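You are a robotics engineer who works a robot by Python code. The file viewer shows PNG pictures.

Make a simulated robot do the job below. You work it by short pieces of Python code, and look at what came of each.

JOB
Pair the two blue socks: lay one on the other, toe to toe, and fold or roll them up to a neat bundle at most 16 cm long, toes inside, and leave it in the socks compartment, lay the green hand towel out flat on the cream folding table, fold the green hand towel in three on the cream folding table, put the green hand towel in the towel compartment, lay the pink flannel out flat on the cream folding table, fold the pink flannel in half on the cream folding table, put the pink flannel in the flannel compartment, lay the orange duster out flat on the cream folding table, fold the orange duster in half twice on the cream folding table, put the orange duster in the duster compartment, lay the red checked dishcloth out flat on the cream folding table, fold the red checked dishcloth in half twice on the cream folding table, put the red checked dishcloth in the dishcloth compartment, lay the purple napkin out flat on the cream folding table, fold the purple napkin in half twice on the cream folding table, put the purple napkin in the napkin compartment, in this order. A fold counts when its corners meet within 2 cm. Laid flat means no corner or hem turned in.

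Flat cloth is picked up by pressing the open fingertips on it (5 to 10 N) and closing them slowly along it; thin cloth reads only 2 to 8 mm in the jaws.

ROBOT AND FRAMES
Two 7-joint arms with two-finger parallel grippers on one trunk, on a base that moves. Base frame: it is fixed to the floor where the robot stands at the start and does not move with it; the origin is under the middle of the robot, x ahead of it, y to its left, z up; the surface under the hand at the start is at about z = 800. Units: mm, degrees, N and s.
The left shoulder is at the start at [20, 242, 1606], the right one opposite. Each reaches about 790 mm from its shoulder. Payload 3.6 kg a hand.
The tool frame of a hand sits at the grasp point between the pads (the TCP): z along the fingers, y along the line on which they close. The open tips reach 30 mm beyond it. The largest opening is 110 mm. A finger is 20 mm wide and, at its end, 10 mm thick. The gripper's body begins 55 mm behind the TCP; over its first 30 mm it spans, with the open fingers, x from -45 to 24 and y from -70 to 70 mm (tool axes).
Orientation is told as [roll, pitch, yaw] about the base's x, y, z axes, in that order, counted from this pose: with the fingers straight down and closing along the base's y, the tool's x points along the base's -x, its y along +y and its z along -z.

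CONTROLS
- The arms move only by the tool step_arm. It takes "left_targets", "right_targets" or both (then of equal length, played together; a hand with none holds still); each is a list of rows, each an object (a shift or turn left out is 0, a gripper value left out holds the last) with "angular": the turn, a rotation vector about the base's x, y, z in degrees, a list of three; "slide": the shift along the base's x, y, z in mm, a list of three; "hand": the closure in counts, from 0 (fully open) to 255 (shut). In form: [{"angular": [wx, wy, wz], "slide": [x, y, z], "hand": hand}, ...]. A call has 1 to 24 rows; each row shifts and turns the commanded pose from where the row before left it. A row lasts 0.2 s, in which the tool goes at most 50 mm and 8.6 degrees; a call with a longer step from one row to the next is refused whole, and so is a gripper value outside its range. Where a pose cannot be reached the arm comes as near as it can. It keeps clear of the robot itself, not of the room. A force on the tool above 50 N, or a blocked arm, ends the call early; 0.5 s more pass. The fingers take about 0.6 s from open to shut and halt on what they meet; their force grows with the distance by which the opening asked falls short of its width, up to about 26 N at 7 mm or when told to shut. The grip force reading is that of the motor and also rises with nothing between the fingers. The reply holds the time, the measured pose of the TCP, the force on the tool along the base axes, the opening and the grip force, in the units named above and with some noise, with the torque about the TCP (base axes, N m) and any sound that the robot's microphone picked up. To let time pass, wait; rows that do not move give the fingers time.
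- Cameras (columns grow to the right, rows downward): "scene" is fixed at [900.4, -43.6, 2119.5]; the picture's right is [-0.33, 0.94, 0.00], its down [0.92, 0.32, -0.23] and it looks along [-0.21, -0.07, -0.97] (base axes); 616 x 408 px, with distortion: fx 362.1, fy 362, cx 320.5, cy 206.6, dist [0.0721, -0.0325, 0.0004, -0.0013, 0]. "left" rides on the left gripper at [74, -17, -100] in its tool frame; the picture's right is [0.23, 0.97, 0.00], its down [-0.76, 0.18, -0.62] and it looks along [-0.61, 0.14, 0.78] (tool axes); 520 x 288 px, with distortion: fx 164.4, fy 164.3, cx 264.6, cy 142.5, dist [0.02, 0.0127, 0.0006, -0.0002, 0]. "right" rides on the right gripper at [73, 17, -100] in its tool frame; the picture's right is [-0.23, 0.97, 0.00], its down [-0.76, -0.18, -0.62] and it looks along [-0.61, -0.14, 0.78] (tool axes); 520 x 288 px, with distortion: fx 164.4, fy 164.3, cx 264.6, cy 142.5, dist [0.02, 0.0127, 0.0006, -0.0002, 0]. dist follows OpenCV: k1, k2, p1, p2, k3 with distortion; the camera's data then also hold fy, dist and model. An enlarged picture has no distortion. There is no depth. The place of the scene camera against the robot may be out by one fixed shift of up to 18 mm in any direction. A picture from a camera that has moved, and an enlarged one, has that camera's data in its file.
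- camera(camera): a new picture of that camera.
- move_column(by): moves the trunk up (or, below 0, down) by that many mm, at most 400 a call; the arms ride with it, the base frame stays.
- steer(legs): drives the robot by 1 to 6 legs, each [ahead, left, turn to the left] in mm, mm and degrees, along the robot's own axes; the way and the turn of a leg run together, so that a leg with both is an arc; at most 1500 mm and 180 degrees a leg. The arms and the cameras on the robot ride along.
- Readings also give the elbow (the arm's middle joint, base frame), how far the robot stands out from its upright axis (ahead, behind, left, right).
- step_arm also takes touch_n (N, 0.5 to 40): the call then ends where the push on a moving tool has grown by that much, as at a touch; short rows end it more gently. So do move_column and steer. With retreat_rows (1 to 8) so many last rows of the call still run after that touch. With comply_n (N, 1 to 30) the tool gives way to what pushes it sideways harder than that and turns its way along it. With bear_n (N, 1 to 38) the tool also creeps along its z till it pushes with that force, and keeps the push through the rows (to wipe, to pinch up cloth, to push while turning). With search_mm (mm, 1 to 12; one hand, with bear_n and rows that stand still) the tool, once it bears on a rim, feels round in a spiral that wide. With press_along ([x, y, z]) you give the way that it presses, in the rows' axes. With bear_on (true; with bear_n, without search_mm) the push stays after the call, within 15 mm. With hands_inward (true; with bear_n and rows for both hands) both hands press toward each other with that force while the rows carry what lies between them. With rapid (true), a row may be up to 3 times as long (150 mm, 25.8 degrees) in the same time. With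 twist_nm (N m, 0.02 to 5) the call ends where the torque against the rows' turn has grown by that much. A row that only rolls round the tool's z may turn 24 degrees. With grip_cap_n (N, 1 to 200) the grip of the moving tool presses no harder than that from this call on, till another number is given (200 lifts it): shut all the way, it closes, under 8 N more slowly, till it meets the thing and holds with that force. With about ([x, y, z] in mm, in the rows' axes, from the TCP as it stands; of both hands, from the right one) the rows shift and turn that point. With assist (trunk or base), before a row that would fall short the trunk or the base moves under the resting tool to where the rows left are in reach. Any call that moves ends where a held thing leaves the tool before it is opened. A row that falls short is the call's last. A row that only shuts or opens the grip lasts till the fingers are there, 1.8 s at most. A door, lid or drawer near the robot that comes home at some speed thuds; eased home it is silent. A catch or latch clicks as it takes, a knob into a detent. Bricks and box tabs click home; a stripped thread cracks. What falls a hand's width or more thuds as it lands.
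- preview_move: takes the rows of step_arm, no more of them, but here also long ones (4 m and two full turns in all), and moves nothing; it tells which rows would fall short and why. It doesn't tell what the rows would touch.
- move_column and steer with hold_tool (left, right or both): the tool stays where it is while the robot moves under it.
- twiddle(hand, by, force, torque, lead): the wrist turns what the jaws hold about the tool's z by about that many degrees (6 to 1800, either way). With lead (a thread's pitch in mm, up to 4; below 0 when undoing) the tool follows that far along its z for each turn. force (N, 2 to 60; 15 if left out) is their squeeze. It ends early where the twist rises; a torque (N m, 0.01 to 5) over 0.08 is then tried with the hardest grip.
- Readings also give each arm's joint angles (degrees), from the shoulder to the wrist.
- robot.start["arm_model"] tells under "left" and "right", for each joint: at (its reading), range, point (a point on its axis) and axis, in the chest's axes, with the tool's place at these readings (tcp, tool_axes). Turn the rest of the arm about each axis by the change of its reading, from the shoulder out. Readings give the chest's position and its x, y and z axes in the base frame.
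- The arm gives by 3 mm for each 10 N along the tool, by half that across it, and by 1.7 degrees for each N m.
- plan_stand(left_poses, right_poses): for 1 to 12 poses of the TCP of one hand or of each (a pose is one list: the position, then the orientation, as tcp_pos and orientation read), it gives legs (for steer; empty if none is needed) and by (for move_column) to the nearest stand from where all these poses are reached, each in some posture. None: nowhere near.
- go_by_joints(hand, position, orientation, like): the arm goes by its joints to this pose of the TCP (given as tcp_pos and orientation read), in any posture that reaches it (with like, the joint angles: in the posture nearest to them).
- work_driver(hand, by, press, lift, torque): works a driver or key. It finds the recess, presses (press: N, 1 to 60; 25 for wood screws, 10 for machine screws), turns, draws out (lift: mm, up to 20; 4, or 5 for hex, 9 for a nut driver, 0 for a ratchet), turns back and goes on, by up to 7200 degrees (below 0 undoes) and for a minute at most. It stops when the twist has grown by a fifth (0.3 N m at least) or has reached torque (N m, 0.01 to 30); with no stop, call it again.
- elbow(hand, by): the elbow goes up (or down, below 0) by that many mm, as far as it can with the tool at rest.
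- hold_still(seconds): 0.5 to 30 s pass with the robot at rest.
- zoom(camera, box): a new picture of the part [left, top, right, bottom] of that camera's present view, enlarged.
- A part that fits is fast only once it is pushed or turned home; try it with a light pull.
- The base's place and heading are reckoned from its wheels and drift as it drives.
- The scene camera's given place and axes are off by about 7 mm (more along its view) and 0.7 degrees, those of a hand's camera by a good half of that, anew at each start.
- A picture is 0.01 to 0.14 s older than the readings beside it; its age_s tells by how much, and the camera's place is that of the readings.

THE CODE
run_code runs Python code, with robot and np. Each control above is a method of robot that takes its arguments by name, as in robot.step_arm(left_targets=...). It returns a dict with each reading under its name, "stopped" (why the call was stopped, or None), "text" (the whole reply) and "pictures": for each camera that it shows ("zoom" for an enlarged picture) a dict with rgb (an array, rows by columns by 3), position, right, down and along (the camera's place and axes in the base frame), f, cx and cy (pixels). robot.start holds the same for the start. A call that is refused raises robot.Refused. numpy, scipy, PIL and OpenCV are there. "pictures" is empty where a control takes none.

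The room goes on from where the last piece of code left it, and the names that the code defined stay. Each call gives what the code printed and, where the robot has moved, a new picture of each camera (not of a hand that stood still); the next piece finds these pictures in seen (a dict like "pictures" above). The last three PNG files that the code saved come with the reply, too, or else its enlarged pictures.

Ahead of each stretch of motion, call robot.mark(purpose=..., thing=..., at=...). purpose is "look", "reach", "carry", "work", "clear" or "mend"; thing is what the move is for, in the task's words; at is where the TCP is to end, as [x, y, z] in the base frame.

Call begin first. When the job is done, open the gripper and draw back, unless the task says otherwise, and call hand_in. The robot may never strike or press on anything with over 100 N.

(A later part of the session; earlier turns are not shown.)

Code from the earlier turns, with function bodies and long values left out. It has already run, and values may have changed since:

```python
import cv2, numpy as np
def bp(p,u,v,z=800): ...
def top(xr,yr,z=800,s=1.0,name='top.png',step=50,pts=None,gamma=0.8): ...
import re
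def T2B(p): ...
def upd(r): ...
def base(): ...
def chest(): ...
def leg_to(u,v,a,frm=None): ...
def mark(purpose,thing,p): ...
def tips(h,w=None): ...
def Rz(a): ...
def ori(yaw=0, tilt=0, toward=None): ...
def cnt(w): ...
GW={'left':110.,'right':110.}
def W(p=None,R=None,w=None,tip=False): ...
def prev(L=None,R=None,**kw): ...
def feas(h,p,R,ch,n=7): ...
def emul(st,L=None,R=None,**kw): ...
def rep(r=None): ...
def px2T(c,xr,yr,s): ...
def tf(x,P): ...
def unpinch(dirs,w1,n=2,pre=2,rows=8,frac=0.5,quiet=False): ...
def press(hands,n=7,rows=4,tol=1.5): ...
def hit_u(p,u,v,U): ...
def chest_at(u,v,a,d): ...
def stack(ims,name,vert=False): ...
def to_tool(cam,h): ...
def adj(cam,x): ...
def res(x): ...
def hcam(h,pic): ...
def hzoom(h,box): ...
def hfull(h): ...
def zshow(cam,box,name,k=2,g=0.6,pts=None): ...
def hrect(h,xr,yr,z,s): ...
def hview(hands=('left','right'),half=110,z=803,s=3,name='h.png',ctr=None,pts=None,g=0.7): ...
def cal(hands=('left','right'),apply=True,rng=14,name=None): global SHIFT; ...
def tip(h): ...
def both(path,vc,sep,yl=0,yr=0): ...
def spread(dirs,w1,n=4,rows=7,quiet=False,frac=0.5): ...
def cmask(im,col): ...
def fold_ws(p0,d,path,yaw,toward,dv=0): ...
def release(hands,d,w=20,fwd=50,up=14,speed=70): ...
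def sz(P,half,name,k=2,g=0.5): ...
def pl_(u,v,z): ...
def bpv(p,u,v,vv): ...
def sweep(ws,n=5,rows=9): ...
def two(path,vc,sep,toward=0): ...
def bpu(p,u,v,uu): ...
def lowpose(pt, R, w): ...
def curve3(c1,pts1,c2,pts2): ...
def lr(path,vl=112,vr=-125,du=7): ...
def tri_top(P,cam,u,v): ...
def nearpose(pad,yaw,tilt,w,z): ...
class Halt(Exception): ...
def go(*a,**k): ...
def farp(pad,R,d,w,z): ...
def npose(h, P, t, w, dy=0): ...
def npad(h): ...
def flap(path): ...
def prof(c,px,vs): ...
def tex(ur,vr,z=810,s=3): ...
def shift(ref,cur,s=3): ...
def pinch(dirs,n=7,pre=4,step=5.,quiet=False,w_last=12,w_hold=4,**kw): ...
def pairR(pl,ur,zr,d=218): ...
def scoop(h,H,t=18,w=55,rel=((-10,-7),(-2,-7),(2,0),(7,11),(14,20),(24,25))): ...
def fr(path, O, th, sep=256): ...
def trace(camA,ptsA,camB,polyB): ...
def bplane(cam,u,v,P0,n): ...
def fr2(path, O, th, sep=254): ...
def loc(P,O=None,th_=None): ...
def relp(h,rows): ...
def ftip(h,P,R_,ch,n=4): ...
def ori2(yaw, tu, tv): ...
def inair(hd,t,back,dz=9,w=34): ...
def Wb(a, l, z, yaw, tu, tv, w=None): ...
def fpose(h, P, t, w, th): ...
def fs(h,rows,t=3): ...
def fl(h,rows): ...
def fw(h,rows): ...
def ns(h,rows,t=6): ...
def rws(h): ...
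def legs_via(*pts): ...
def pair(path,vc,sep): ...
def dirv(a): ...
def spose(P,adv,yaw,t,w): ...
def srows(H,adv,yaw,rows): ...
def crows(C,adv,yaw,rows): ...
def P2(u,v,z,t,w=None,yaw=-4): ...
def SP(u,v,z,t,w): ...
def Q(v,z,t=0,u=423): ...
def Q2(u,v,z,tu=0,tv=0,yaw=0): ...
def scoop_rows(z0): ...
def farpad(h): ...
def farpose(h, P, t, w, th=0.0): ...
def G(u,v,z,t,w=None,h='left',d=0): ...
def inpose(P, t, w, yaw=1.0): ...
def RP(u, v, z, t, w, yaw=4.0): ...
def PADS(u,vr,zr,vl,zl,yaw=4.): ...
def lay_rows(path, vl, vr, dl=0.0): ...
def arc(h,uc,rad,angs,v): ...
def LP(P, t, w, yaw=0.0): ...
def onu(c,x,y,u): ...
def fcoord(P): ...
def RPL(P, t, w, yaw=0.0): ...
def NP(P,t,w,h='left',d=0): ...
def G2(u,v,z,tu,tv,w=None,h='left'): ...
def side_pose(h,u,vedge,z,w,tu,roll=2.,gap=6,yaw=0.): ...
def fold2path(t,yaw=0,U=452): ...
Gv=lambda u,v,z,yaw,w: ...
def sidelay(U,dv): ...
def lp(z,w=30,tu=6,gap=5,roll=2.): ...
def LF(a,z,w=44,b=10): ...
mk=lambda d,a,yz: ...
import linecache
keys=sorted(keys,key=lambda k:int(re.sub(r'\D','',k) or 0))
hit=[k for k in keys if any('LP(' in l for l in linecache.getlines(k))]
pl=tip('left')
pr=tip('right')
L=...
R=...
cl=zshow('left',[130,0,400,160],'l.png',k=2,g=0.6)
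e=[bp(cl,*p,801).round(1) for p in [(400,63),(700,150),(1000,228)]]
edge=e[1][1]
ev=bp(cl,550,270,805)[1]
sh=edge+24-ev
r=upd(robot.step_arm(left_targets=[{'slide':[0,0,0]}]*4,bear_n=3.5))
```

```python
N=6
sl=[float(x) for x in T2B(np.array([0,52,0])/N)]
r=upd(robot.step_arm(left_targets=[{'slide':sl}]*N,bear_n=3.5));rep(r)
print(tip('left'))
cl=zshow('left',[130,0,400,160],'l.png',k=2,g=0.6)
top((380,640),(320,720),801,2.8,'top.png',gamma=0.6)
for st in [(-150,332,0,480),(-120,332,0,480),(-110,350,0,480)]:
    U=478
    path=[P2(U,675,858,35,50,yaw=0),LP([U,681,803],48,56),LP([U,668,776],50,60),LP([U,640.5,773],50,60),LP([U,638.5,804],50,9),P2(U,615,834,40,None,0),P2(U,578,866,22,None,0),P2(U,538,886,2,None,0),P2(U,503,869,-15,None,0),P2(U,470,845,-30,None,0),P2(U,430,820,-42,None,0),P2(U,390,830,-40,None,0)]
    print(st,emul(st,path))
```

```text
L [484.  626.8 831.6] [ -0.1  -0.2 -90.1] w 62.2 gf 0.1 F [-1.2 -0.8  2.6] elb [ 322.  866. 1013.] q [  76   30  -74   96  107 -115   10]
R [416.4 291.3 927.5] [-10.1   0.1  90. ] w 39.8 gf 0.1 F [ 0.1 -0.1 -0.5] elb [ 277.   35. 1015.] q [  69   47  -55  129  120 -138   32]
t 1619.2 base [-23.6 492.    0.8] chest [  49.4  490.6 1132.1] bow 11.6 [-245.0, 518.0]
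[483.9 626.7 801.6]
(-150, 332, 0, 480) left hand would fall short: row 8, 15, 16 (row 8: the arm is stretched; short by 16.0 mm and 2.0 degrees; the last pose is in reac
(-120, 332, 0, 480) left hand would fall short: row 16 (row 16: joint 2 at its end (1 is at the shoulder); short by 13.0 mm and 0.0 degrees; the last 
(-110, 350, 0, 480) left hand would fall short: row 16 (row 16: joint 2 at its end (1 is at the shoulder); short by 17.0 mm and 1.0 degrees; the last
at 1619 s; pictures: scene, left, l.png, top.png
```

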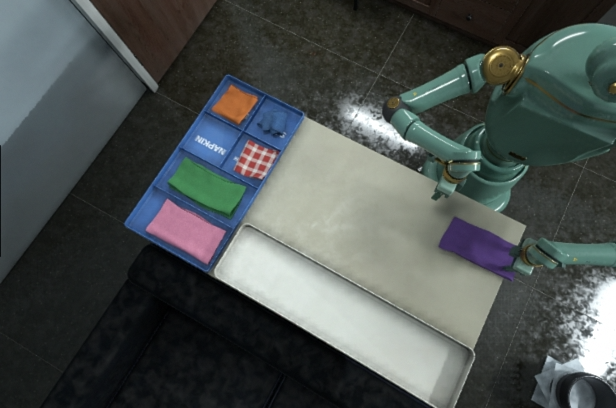

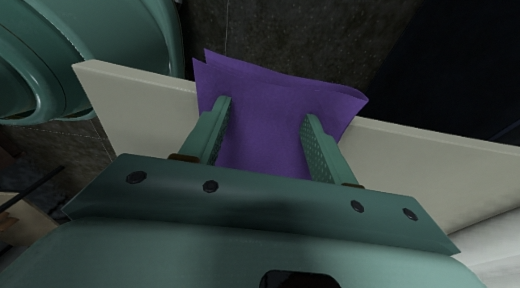

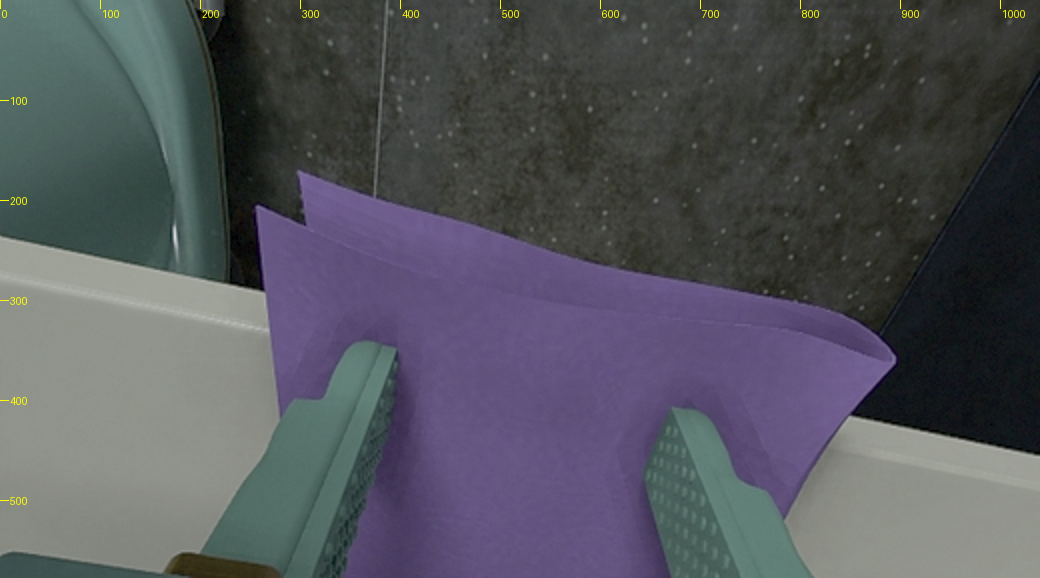

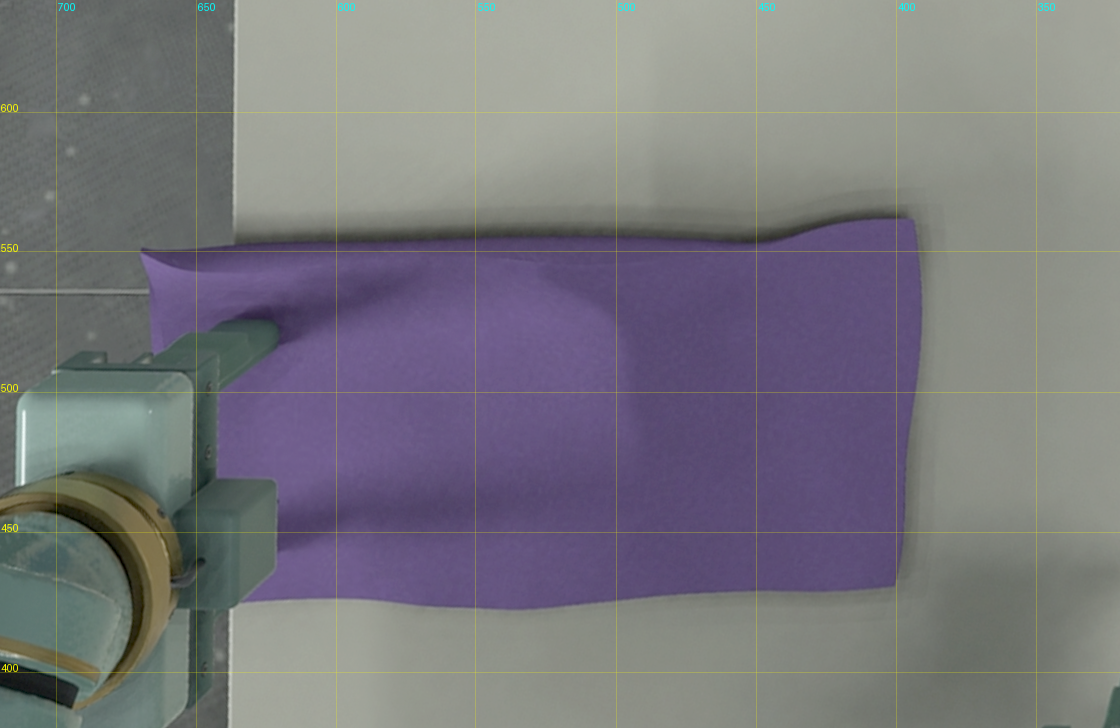

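```python
U=476
path=[P2(U,675,858,35,50,yaw=0),LP([U,681,803],48,56),LP([U,668,776],50,60),LP([U,640.5,773],50,60),LP([U,638.5,804],50,9),P2(U,615,834,40,None,0),P2(U,578,866,22,None,0),P2(U,538,886,2,None,0),P2(U,503,869,-15,None,0),P2(U,470,845,-30,None,0),P2(U,435,820,-42,None,0),P2(U,410,835,-25,None,0)]
V=455
front=[G(480,470,830,0),G(480,470,803,0),G(372,470,803,0),G(330,V,850,35,50),NP([292,V,776],72,56),NP([338,V,775],72,56),NP([338,V,802],72,4),G(360,V,832,62),G(393,V,880,42),G(424,V,926,20),G(425,V,990,12,0)]
for st in [(-135,332,0,480),(-125,332,0,480),(-120,320,0,480),(-130,340,0,480),(-125,345,0,480),(-120,332,0,480)]:
    print(st,emul(st,path)[:120],'|',emul(st,front)[:120])
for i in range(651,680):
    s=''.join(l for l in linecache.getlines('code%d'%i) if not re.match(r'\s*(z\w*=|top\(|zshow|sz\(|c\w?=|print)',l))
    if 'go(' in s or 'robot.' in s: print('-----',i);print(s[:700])
```

```text
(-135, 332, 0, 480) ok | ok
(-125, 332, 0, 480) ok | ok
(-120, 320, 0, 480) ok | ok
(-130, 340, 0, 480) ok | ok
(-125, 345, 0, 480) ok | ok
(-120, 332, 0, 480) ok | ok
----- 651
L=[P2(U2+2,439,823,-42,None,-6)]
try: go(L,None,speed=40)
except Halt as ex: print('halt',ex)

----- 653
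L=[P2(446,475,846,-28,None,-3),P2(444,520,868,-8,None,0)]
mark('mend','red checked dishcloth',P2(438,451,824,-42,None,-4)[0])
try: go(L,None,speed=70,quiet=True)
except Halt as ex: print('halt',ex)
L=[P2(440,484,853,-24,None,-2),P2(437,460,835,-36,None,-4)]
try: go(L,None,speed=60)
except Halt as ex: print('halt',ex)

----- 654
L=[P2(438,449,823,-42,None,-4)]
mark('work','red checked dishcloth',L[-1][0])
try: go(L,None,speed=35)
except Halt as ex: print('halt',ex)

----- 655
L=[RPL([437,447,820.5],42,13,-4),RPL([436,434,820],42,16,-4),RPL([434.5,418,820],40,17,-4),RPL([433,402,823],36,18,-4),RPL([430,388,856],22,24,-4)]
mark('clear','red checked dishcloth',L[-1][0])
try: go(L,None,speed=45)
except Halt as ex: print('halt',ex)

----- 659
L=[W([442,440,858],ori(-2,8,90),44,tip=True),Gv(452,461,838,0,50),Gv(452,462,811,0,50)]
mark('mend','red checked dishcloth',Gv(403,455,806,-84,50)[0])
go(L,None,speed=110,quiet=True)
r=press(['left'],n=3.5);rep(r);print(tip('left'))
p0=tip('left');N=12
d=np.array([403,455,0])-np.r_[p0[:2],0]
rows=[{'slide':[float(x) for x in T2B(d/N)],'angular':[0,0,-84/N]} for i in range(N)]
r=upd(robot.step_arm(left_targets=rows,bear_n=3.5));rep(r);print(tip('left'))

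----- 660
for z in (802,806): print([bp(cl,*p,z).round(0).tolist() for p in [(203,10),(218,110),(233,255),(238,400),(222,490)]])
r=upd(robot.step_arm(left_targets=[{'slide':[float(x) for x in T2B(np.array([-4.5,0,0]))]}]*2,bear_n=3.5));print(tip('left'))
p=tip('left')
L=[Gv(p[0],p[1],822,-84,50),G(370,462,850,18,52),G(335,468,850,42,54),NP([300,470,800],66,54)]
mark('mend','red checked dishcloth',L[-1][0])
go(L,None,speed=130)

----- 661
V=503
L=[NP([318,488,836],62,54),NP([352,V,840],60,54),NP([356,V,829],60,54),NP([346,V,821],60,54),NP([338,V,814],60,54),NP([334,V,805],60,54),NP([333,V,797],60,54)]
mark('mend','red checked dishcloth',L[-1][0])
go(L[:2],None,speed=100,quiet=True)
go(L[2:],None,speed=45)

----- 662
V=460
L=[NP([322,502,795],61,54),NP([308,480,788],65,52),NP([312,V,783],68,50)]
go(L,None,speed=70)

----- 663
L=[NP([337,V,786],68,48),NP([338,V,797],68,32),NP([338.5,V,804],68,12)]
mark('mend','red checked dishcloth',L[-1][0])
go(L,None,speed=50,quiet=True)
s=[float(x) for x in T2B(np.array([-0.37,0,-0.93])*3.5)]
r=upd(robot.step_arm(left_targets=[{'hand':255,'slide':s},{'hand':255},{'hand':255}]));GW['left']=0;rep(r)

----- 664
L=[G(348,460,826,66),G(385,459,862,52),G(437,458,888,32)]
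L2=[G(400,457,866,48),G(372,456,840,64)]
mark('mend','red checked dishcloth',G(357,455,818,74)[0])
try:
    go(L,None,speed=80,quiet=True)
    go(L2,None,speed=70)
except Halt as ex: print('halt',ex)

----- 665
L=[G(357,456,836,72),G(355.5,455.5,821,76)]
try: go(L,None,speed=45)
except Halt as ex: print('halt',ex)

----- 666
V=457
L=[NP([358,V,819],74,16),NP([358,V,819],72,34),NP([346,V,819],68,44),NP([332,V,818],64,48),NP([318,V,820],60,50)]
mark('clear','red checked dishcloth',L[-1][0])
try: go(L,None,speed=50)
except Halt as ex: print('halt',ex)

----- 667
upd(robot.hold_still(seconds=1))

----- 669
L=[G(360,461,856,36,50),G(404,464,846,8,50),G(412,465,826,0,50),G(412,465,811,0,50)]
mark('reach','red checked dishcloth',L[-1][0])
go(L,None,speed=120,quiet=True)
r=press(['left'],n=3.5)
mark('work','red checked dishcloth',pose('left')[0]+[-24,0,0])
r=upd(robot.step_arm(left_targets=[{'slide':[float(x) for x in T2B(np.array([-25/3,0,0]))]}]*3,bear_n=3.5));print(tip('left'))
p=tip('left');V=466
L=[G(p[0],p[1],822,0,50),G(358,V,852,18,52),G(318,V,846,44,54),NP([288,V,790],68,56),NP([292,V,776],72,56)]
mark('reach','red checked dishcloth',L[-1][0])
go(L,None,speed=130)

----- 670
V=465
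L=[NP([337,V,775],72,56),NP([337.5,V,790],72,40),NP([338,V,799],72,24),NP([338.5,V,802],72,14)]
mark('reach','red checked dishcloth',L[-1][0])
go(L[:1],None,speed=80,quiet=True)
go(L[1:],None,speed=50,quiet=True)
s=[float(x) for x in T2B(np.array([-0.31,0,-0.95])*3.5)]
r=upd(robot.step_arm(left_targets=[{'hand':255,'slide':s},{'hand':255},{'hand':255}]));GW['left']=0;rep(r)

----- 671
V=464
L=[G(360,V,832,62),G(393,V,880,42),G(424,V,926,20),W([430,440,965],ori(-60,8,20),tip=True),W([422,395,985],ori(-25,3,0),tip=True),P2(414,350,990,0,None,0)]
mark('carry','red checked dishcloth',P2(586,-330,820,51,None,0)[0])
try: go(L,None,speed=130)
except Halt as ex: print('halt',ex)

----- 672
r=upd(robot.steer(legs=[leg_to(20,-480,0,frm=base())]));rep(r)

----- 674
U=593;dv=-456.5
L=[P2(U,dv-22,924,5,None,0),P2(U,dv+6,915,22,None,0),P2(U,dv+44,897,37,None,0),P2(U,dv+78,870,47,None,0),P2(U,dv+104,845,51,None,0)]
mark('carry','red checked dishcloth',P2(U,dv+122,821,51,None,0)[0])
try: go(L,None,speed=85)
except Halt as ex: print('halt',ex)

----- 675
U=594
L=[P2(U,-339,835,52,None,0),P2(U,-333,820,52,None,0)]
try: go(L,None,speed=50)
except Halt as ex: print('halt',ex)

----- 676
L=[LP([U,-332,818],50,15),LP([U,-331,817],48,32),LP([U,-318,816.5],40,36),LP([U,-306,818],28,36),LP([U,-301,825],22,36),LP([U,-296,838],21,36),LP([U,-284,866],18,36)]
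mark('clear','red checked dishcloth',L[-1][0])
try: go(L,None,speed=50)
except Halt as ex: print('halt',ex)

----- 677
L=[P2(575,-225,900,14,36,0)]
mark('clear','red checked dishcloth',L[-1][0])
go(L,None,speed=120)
at 1619 s; pictures: scene
```

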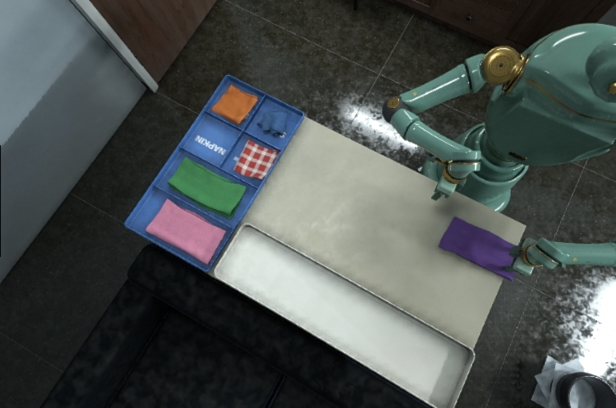

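```python
pl=tip('left')
L=[W(pl+[0,0,20],ori(-90,0,0),60,tip=True),W([480,655,852],ori(-45,14,-90),54,tip=True),P2(476,680,858,35,50,yaw=0)]
print(prev(L,None)[1][:300])
mark('reach','purple napkin',L[-1][0])
go(L,None,speed=150,quiet=True)
r=upd(robot.steer(legs=[leg_to(-125,332,0,frm=base())],hold_tool='left'));rep(r)
cl=zshow('left',[120,0,420,190],'c.png',k=2)
top((380,640),(320,720),801,2.8,'top.png',gamma=0.6);
```

```text
every row is in reach
L [476.5 697.8 880.7] [-34.9  -0.1   0. ] w 50.7 gf 0.1 F [ 0.1 -0.1  0.7] elb [ 188.  783. 1049.] q [  78   47  -61   52  140 -108   34]
R [311.  126.6 925.9] [-10.    0.1  89.2] w 39.8 gf 0.1 F [-0.2 -0.1 -0.6] elb [ 172. -121. 1019.] q [  69   47  -55  129  120 -138   32]
t 1627.0 base [-124.6  330.3    0.1] chest [ -51.5  329.8 1131.9] bow 11.6 [-245.0, 518.0]
at 1627 s; pictures: scene, right, left, c.png, top.png
```

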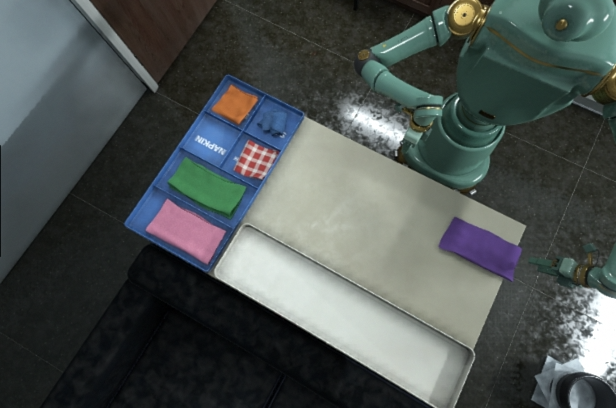

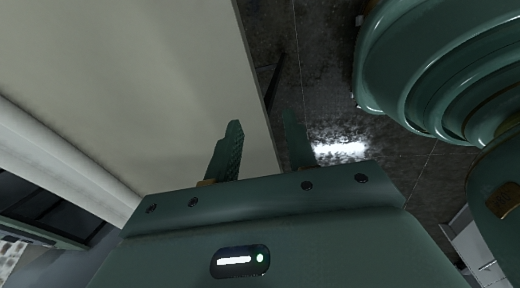

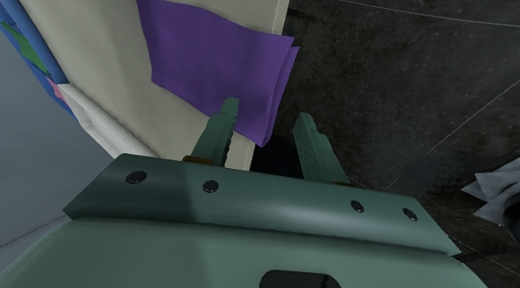

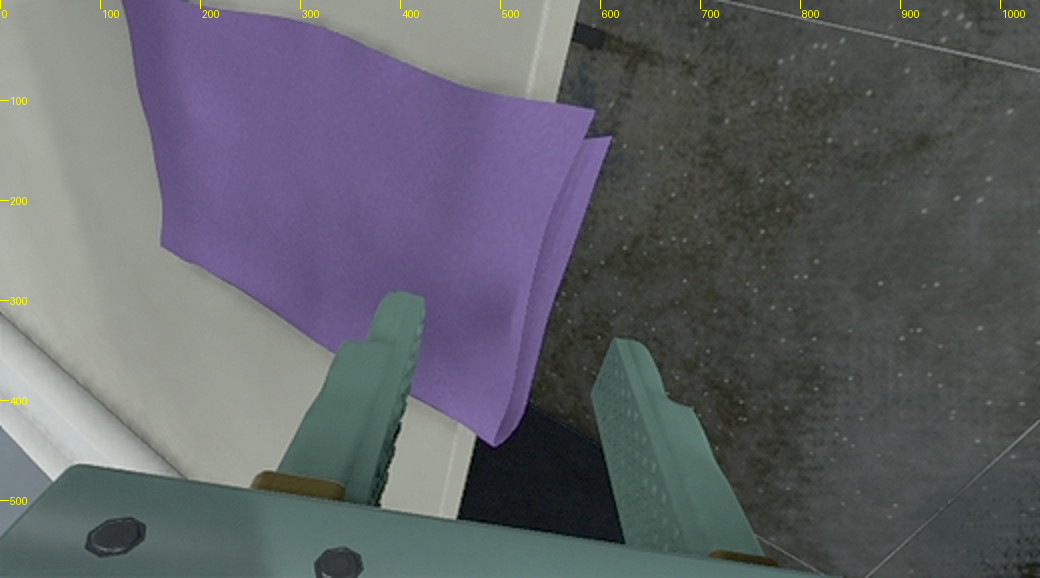

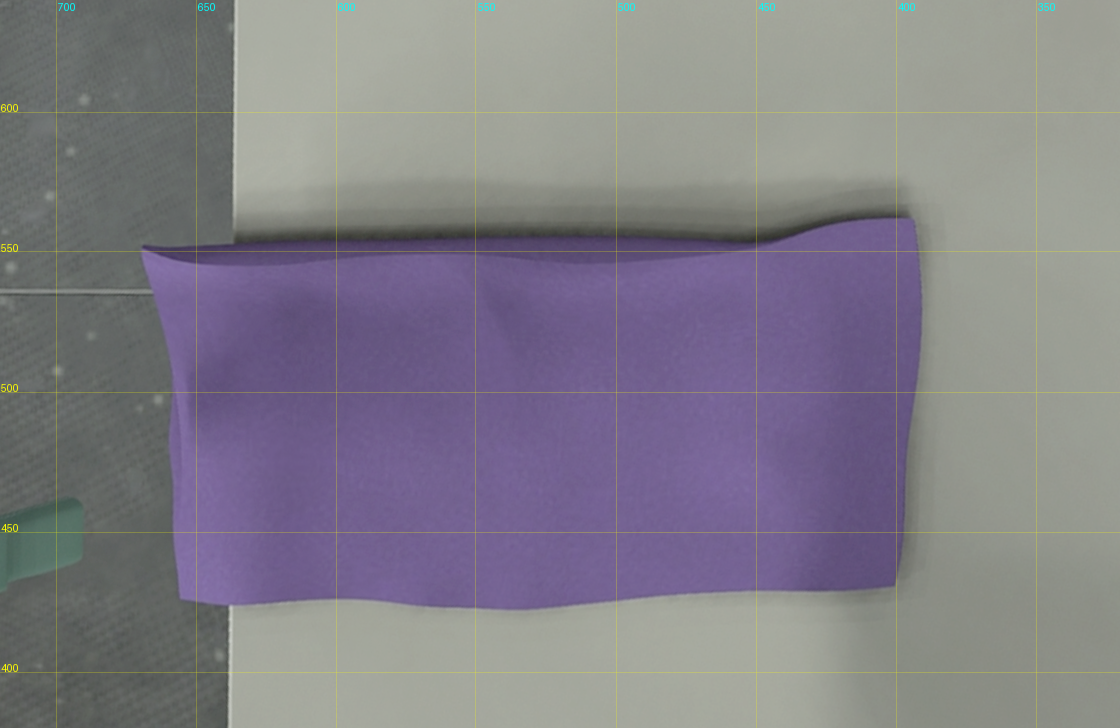

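```python
print(cl['position'])
for p in [(547,0),(529,88),(445,432),(428,510)]: print('top edge',bp(cl,*p,801).round(1))
for p in [(578,0),(557,98),(474,440),(458,515)]: print('low edge',bp(cl,*p,783).round(1))
print('top corner',tri_top([426,656,801],cl,594,110))
print('spine corner',tri_top([552,669,801],cl,494,446))
print('right spine corner',tri_top([562,394,801],cl,161,245))
for z in (780,785,790,795,800): print(z,'bot',bp(cl,612,137,z).round(1),'top',bp(cl,594,110,z).round(1),'mid bot',bp(cl,560,290,z).round(1))
cs=sz([480,650,800],18,'a.png',g=0.6)
c2=zshow('left',[100,0,260,90],'c.png',k=2)
```

```text
[405.9 737.5 968.7]
top edge [397.7 634.2 801. ]
top edge [419.7 634.5 801. ]
top edge [569.2 628.8 801. ]
top edge [629.1 627.8 801. ]
low edge [394.9 634.4 783. ]
low edge [421.4 635.5 783. ]
low edge [579.8 636.2 783. ]
low edge [639.5 638.  783. ]
top corner (array([422.1, 657.5, 795.6]), 2.1)
spine corner (array([553. , 663.1, 809.7]), 2.4)
right spine corner (array([563.4, 392.6, 806.8]), 0.1)
780 bot [427.2 658.5 780. ] top [421.5 649.  780. ] mid bot [484.6 656.9 780. ]
785 bot [426.6 660.6 785. ] top [421.  651.4 785. ] mid bot [482.5 659.1 785. ]
790 bot [426.1 662.7 790. ] top [420.6 653.7 790. ] mid bot [480.4 661.2 790. ]
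795 bot [425.5 664.8 795. ] top [420.2 656.1 795. ] mid bot [478.3 663.3 795. ]
800 bot [424.9 666.9 800. ] top [419.8 658.4 800. ] mid bot [476.2 665.5 800. ]
at 1627 s; pictures: a.png, c.png
```

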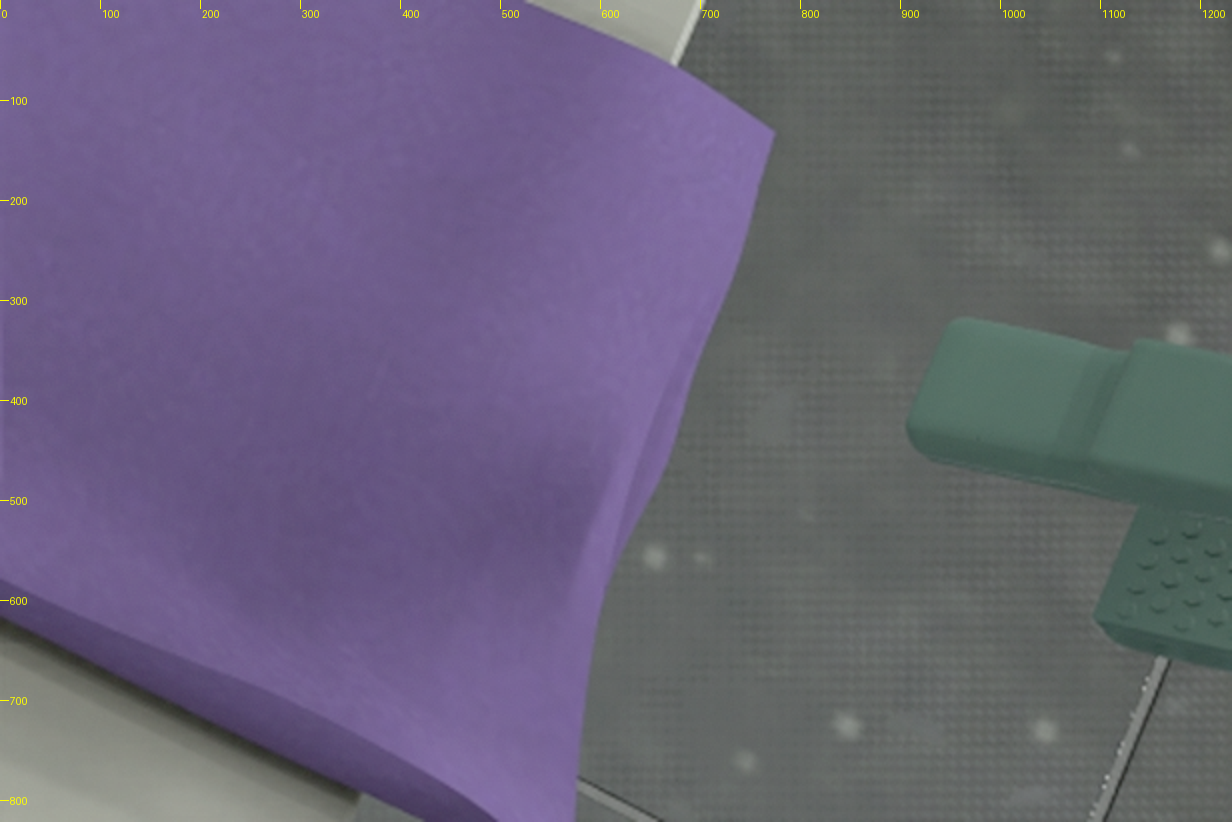

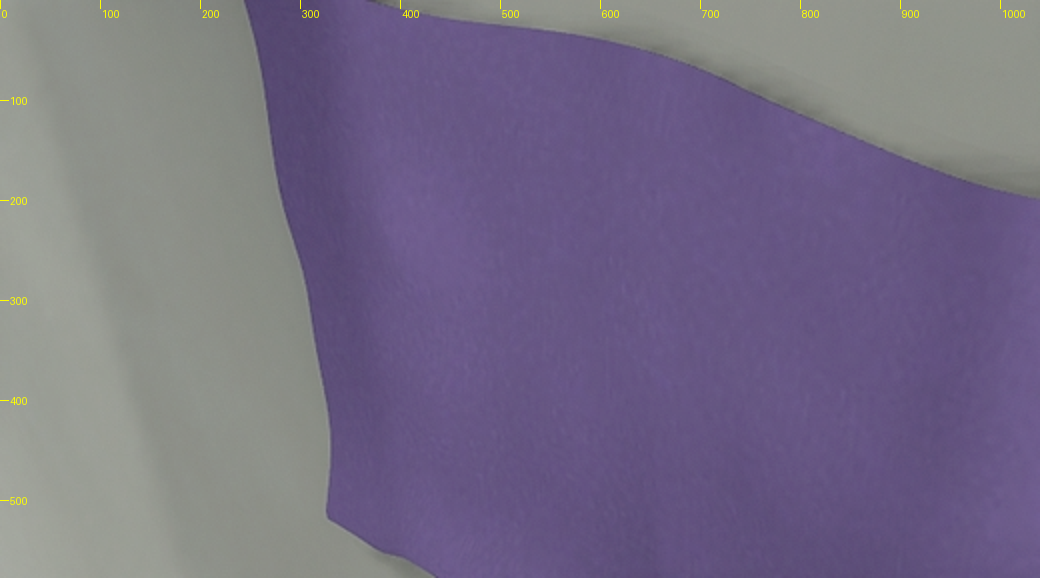

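```python
U2=473
L=[LP([U2,683,803],48,56),LP([U2,669,775],50,60),LP([U2,640.5,772],50,60)]
print(prev(L,None)[1][:200])
mark('reach','purple napkin',L[-1][0])
go(L,None,speed=90)
print(tips('left')[:,:2].mean(1))
cl=zshow('left',[170,20,400,170],'c.png',k=2.3)
cs=sz([475,645,800],20,'a.png',g=0.7)
```

```text
every row is in reach
L [471.6 644.5 813.1] [-50.1  -0.1   0.1] w 59.9 gf 0.1 F [ 0.2 -0.2  0.3] elb [189. 749. 993.] q [  67   38  -49   42  143 -105   24]
R [311.1 126.8 925.9] [-10.    0.1  89.2] w 39.8 gf 0.0 F [ 0.4 -0.1 -0.4] elb [ 170. -121. 1014.] q [  69   47  -55  129  120 -138   32]
t 1628.9 base [-124.6  330.3    0.1] chest [ -51.6  330.1 1132.4] bow 11.6 [-245.0, 518.0]
[[471.7 602.3 816.8]
 [471.7 640.7 770.9]]
at 1629 s; pictures: scene, left, c.png, a.png
```

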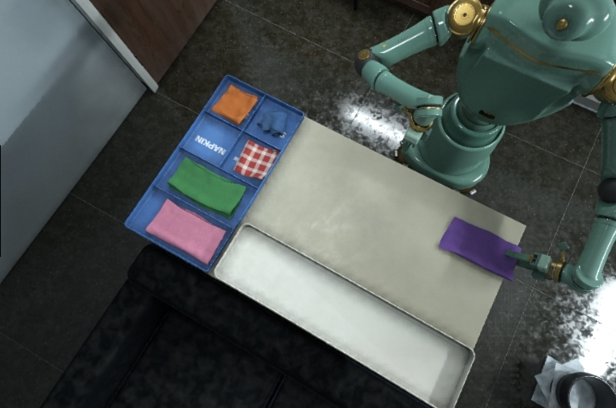

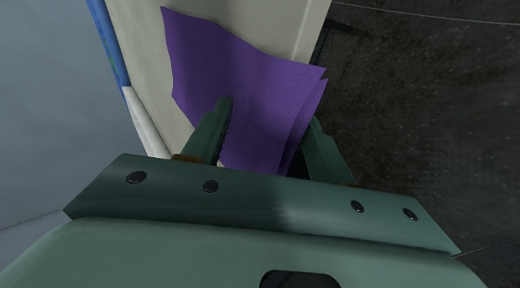

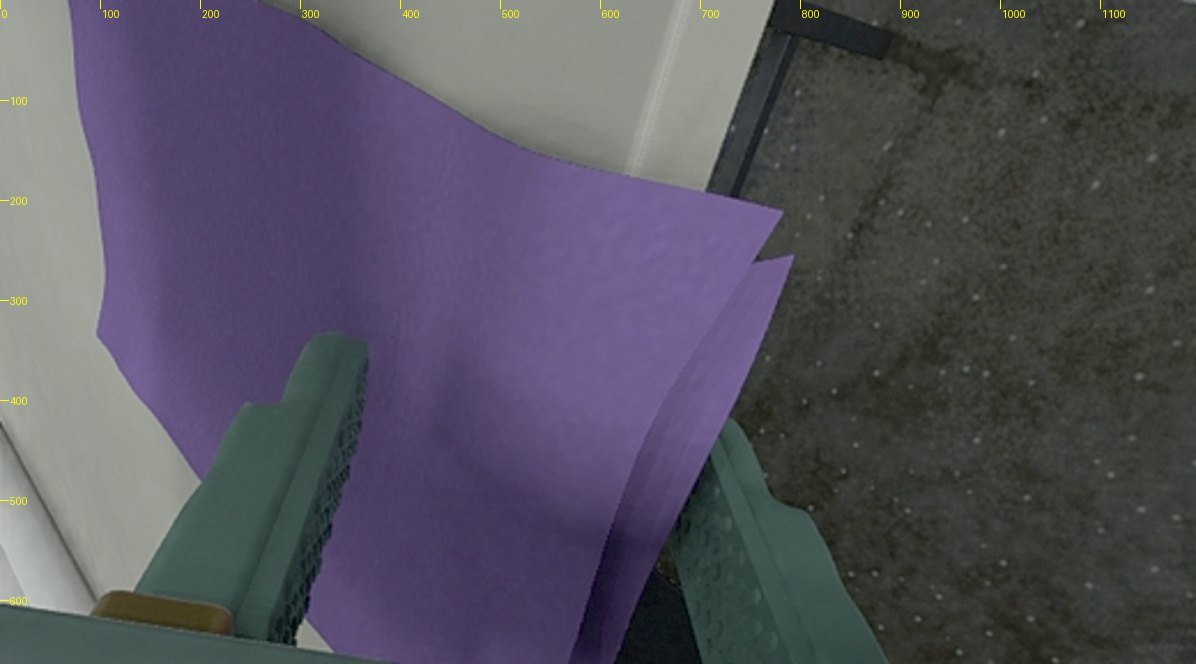

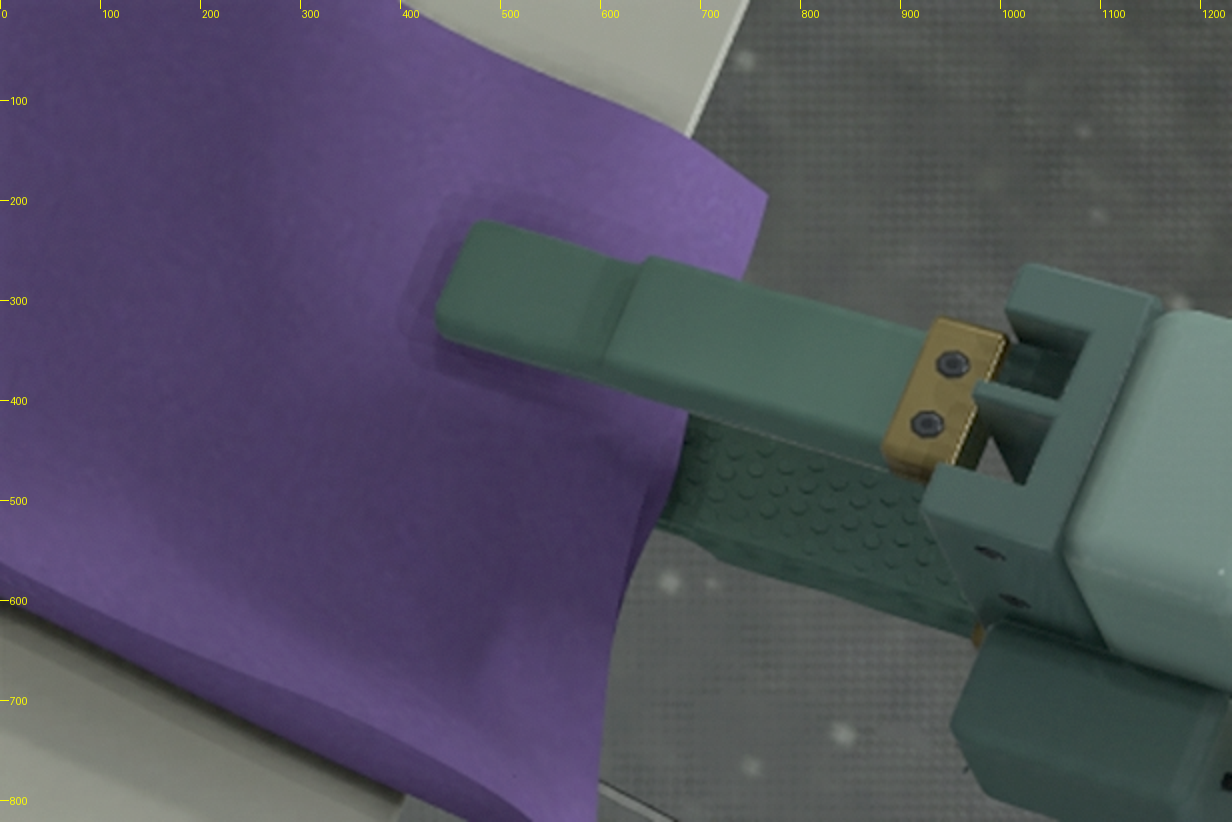

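```python
L=[LP([U2,643,784],50,50),LP([U2,641.5,796],50,32),LP([U2,638.5,803.5],50,14)]
mark('work','purple napkin',L[-1][0])
go(L,None,speed=45,quiet=True)
print(tips('left')[:,:2].mean(1))
cl=zshow('left',[190,30,380,150],'c.png',k=2.3)
```

```text
[[472.9 629.6 816.7]
 [473.  638.3 806.2]]
at 1630 s; pictures: scene, left, c.png
```

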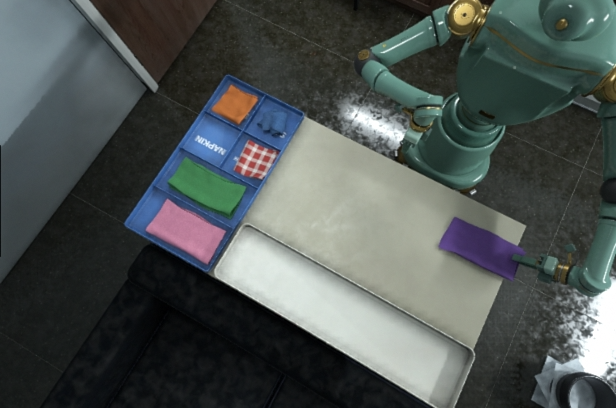

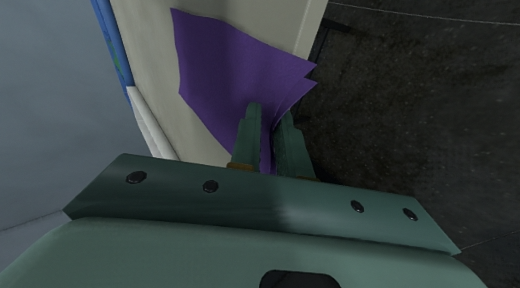

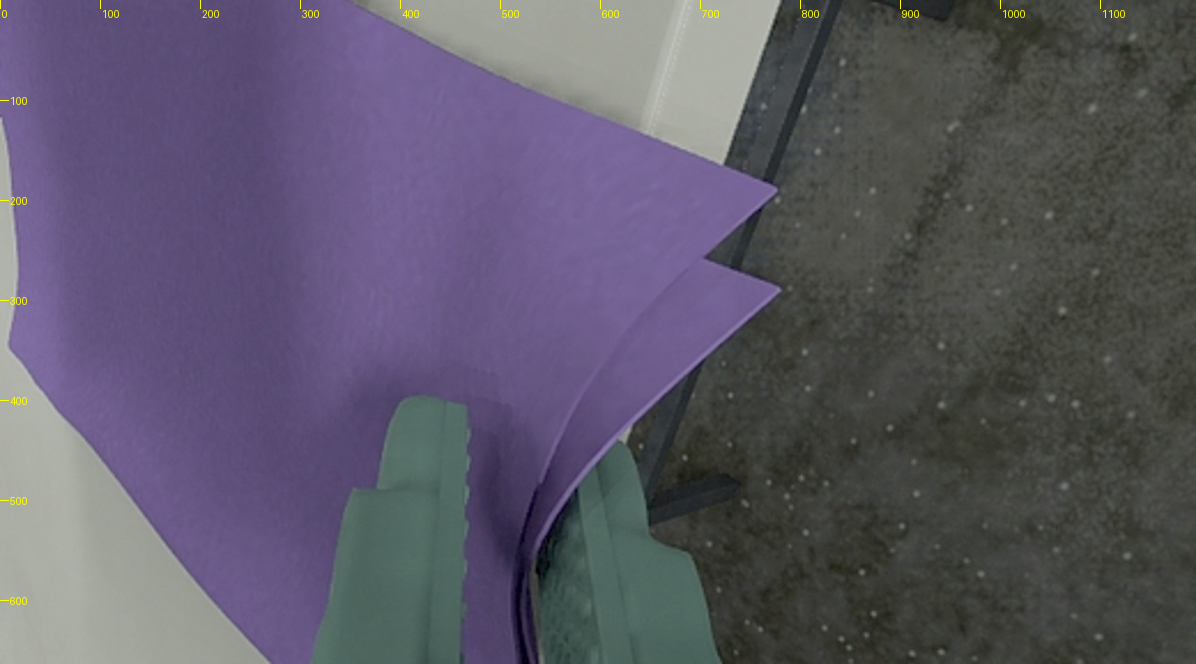

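```python
s=[float(x) for x in T2B(np.array([0,0.64,-0.77])*3)]
r=upd(robot.step_arm(left_targets=[{'hand':cnt(6),'slide':s},{'hand':255,'slide':s},{'hand':255},{'hand':255}]));GW['left']=0;rep(r)
print(tip('left'))
cl=zshow('left',[190,30,380,150],'c.png',k=2.3)
top((380,640),(320,720),801,2.8,'top.png',gamma=0.6);
```

```text
L [473.7 662.2 825.1] [-50.4  -0.2  -0.1] w 1.9 gf 25.8 F [-0.3 -0.5  2.8] elb [ 196.  748. 1005.] q [  69   38  -49   38  145 -109   24]
R [311.  126.6 925.9] [-10.    0.1  89.2] w 39.8 gf 0.1 F [ 0.  -0.1 -0.4] elb [ 168. -121. 1020.] q [  69   47  -55  129  120 -138   32]
t 1630.9 base [-124.6  330.3    0.1] chest [ -52.9  330.6 1131.3] bow 11.6 [-245.0, 518.0]
[473.8 639.  806. ]
at 1631 s; pictures: scene, left, c.png, top.png
```

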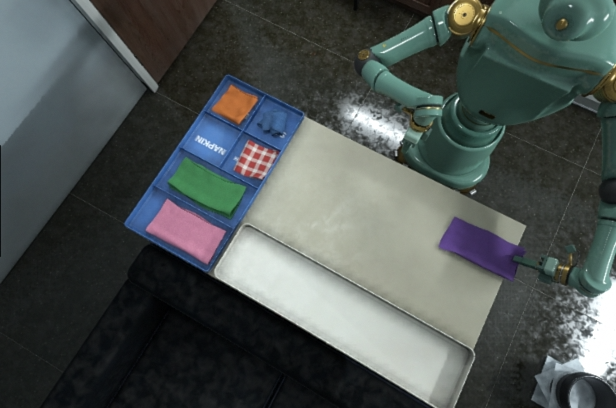

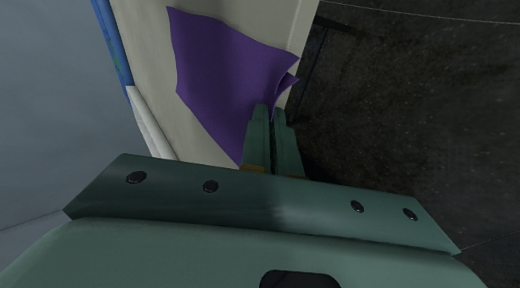

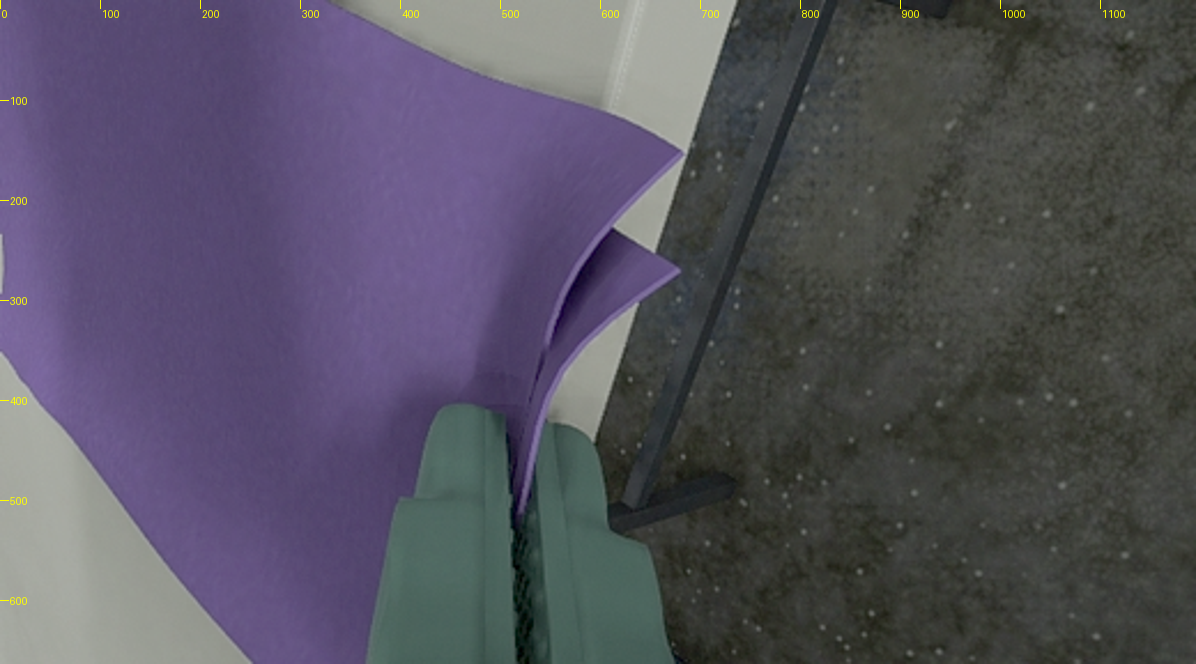

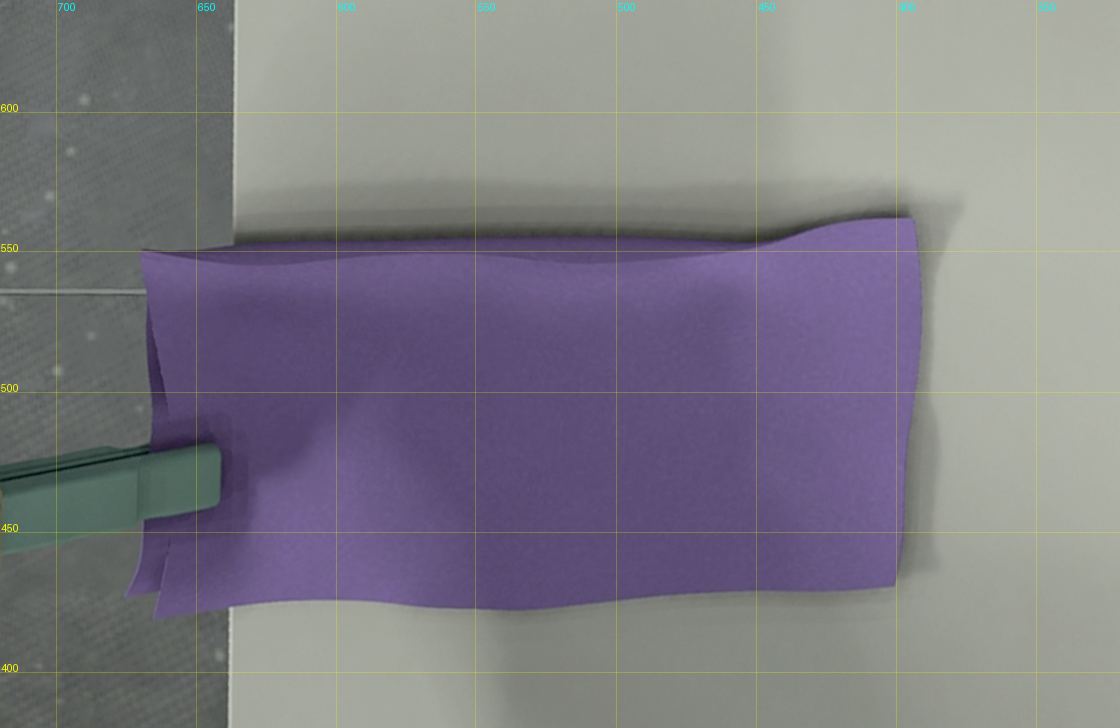

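```python
L=[P2(U2+1,615,834,40,None,0),P2(U2+2,578,866,22,None,0),P2(U2+3,538,886,2,None,0),P2(U2+4,503,869,-15,None,0),P2(U2+5,472,846,-30,None,0),P2(U2+6,452,832,-38,None,0)]
print(prev(L,None)[1][:200])
mark('work','purple napkin',P2(U2+7,428,820,-42,None,0)[0])
try: go(L,None,speed=[80,80,80,80,70,50])
except Halt as ex: print('halt',ex)
cl=zshow('left',[150,0,420,180],'c.png',k=2.2)
top((380,620),(340,640),801,3.4,'top.png',gamma=0.6);
```

```text
every row is in reach
L [478.5 432.  856.1] [38.5 -0.1 -0.2] w 1.9 gf 26.2 F [-0.2 -0.2 -0.5] elb [ 265.  502. 1070.] q [  91   -8  -99   39  113 -134   97]
R [311.2 126.7 925.8] [-10.    0.1  89.2] w 39.8 gf 0.0 F [ 0.2 -0.3 -0.4] elb [ 172. -121. 1017.] q [  69   47  -55  129  120 -138   32]
t 1635.5 base [-124.6  330.3    0.1] chest [ -52.7  330.7 1131.2] bow 11.6 [-245.0, 518.0]
at 1636 s; pictures: scene, left, c.png, top.png
```

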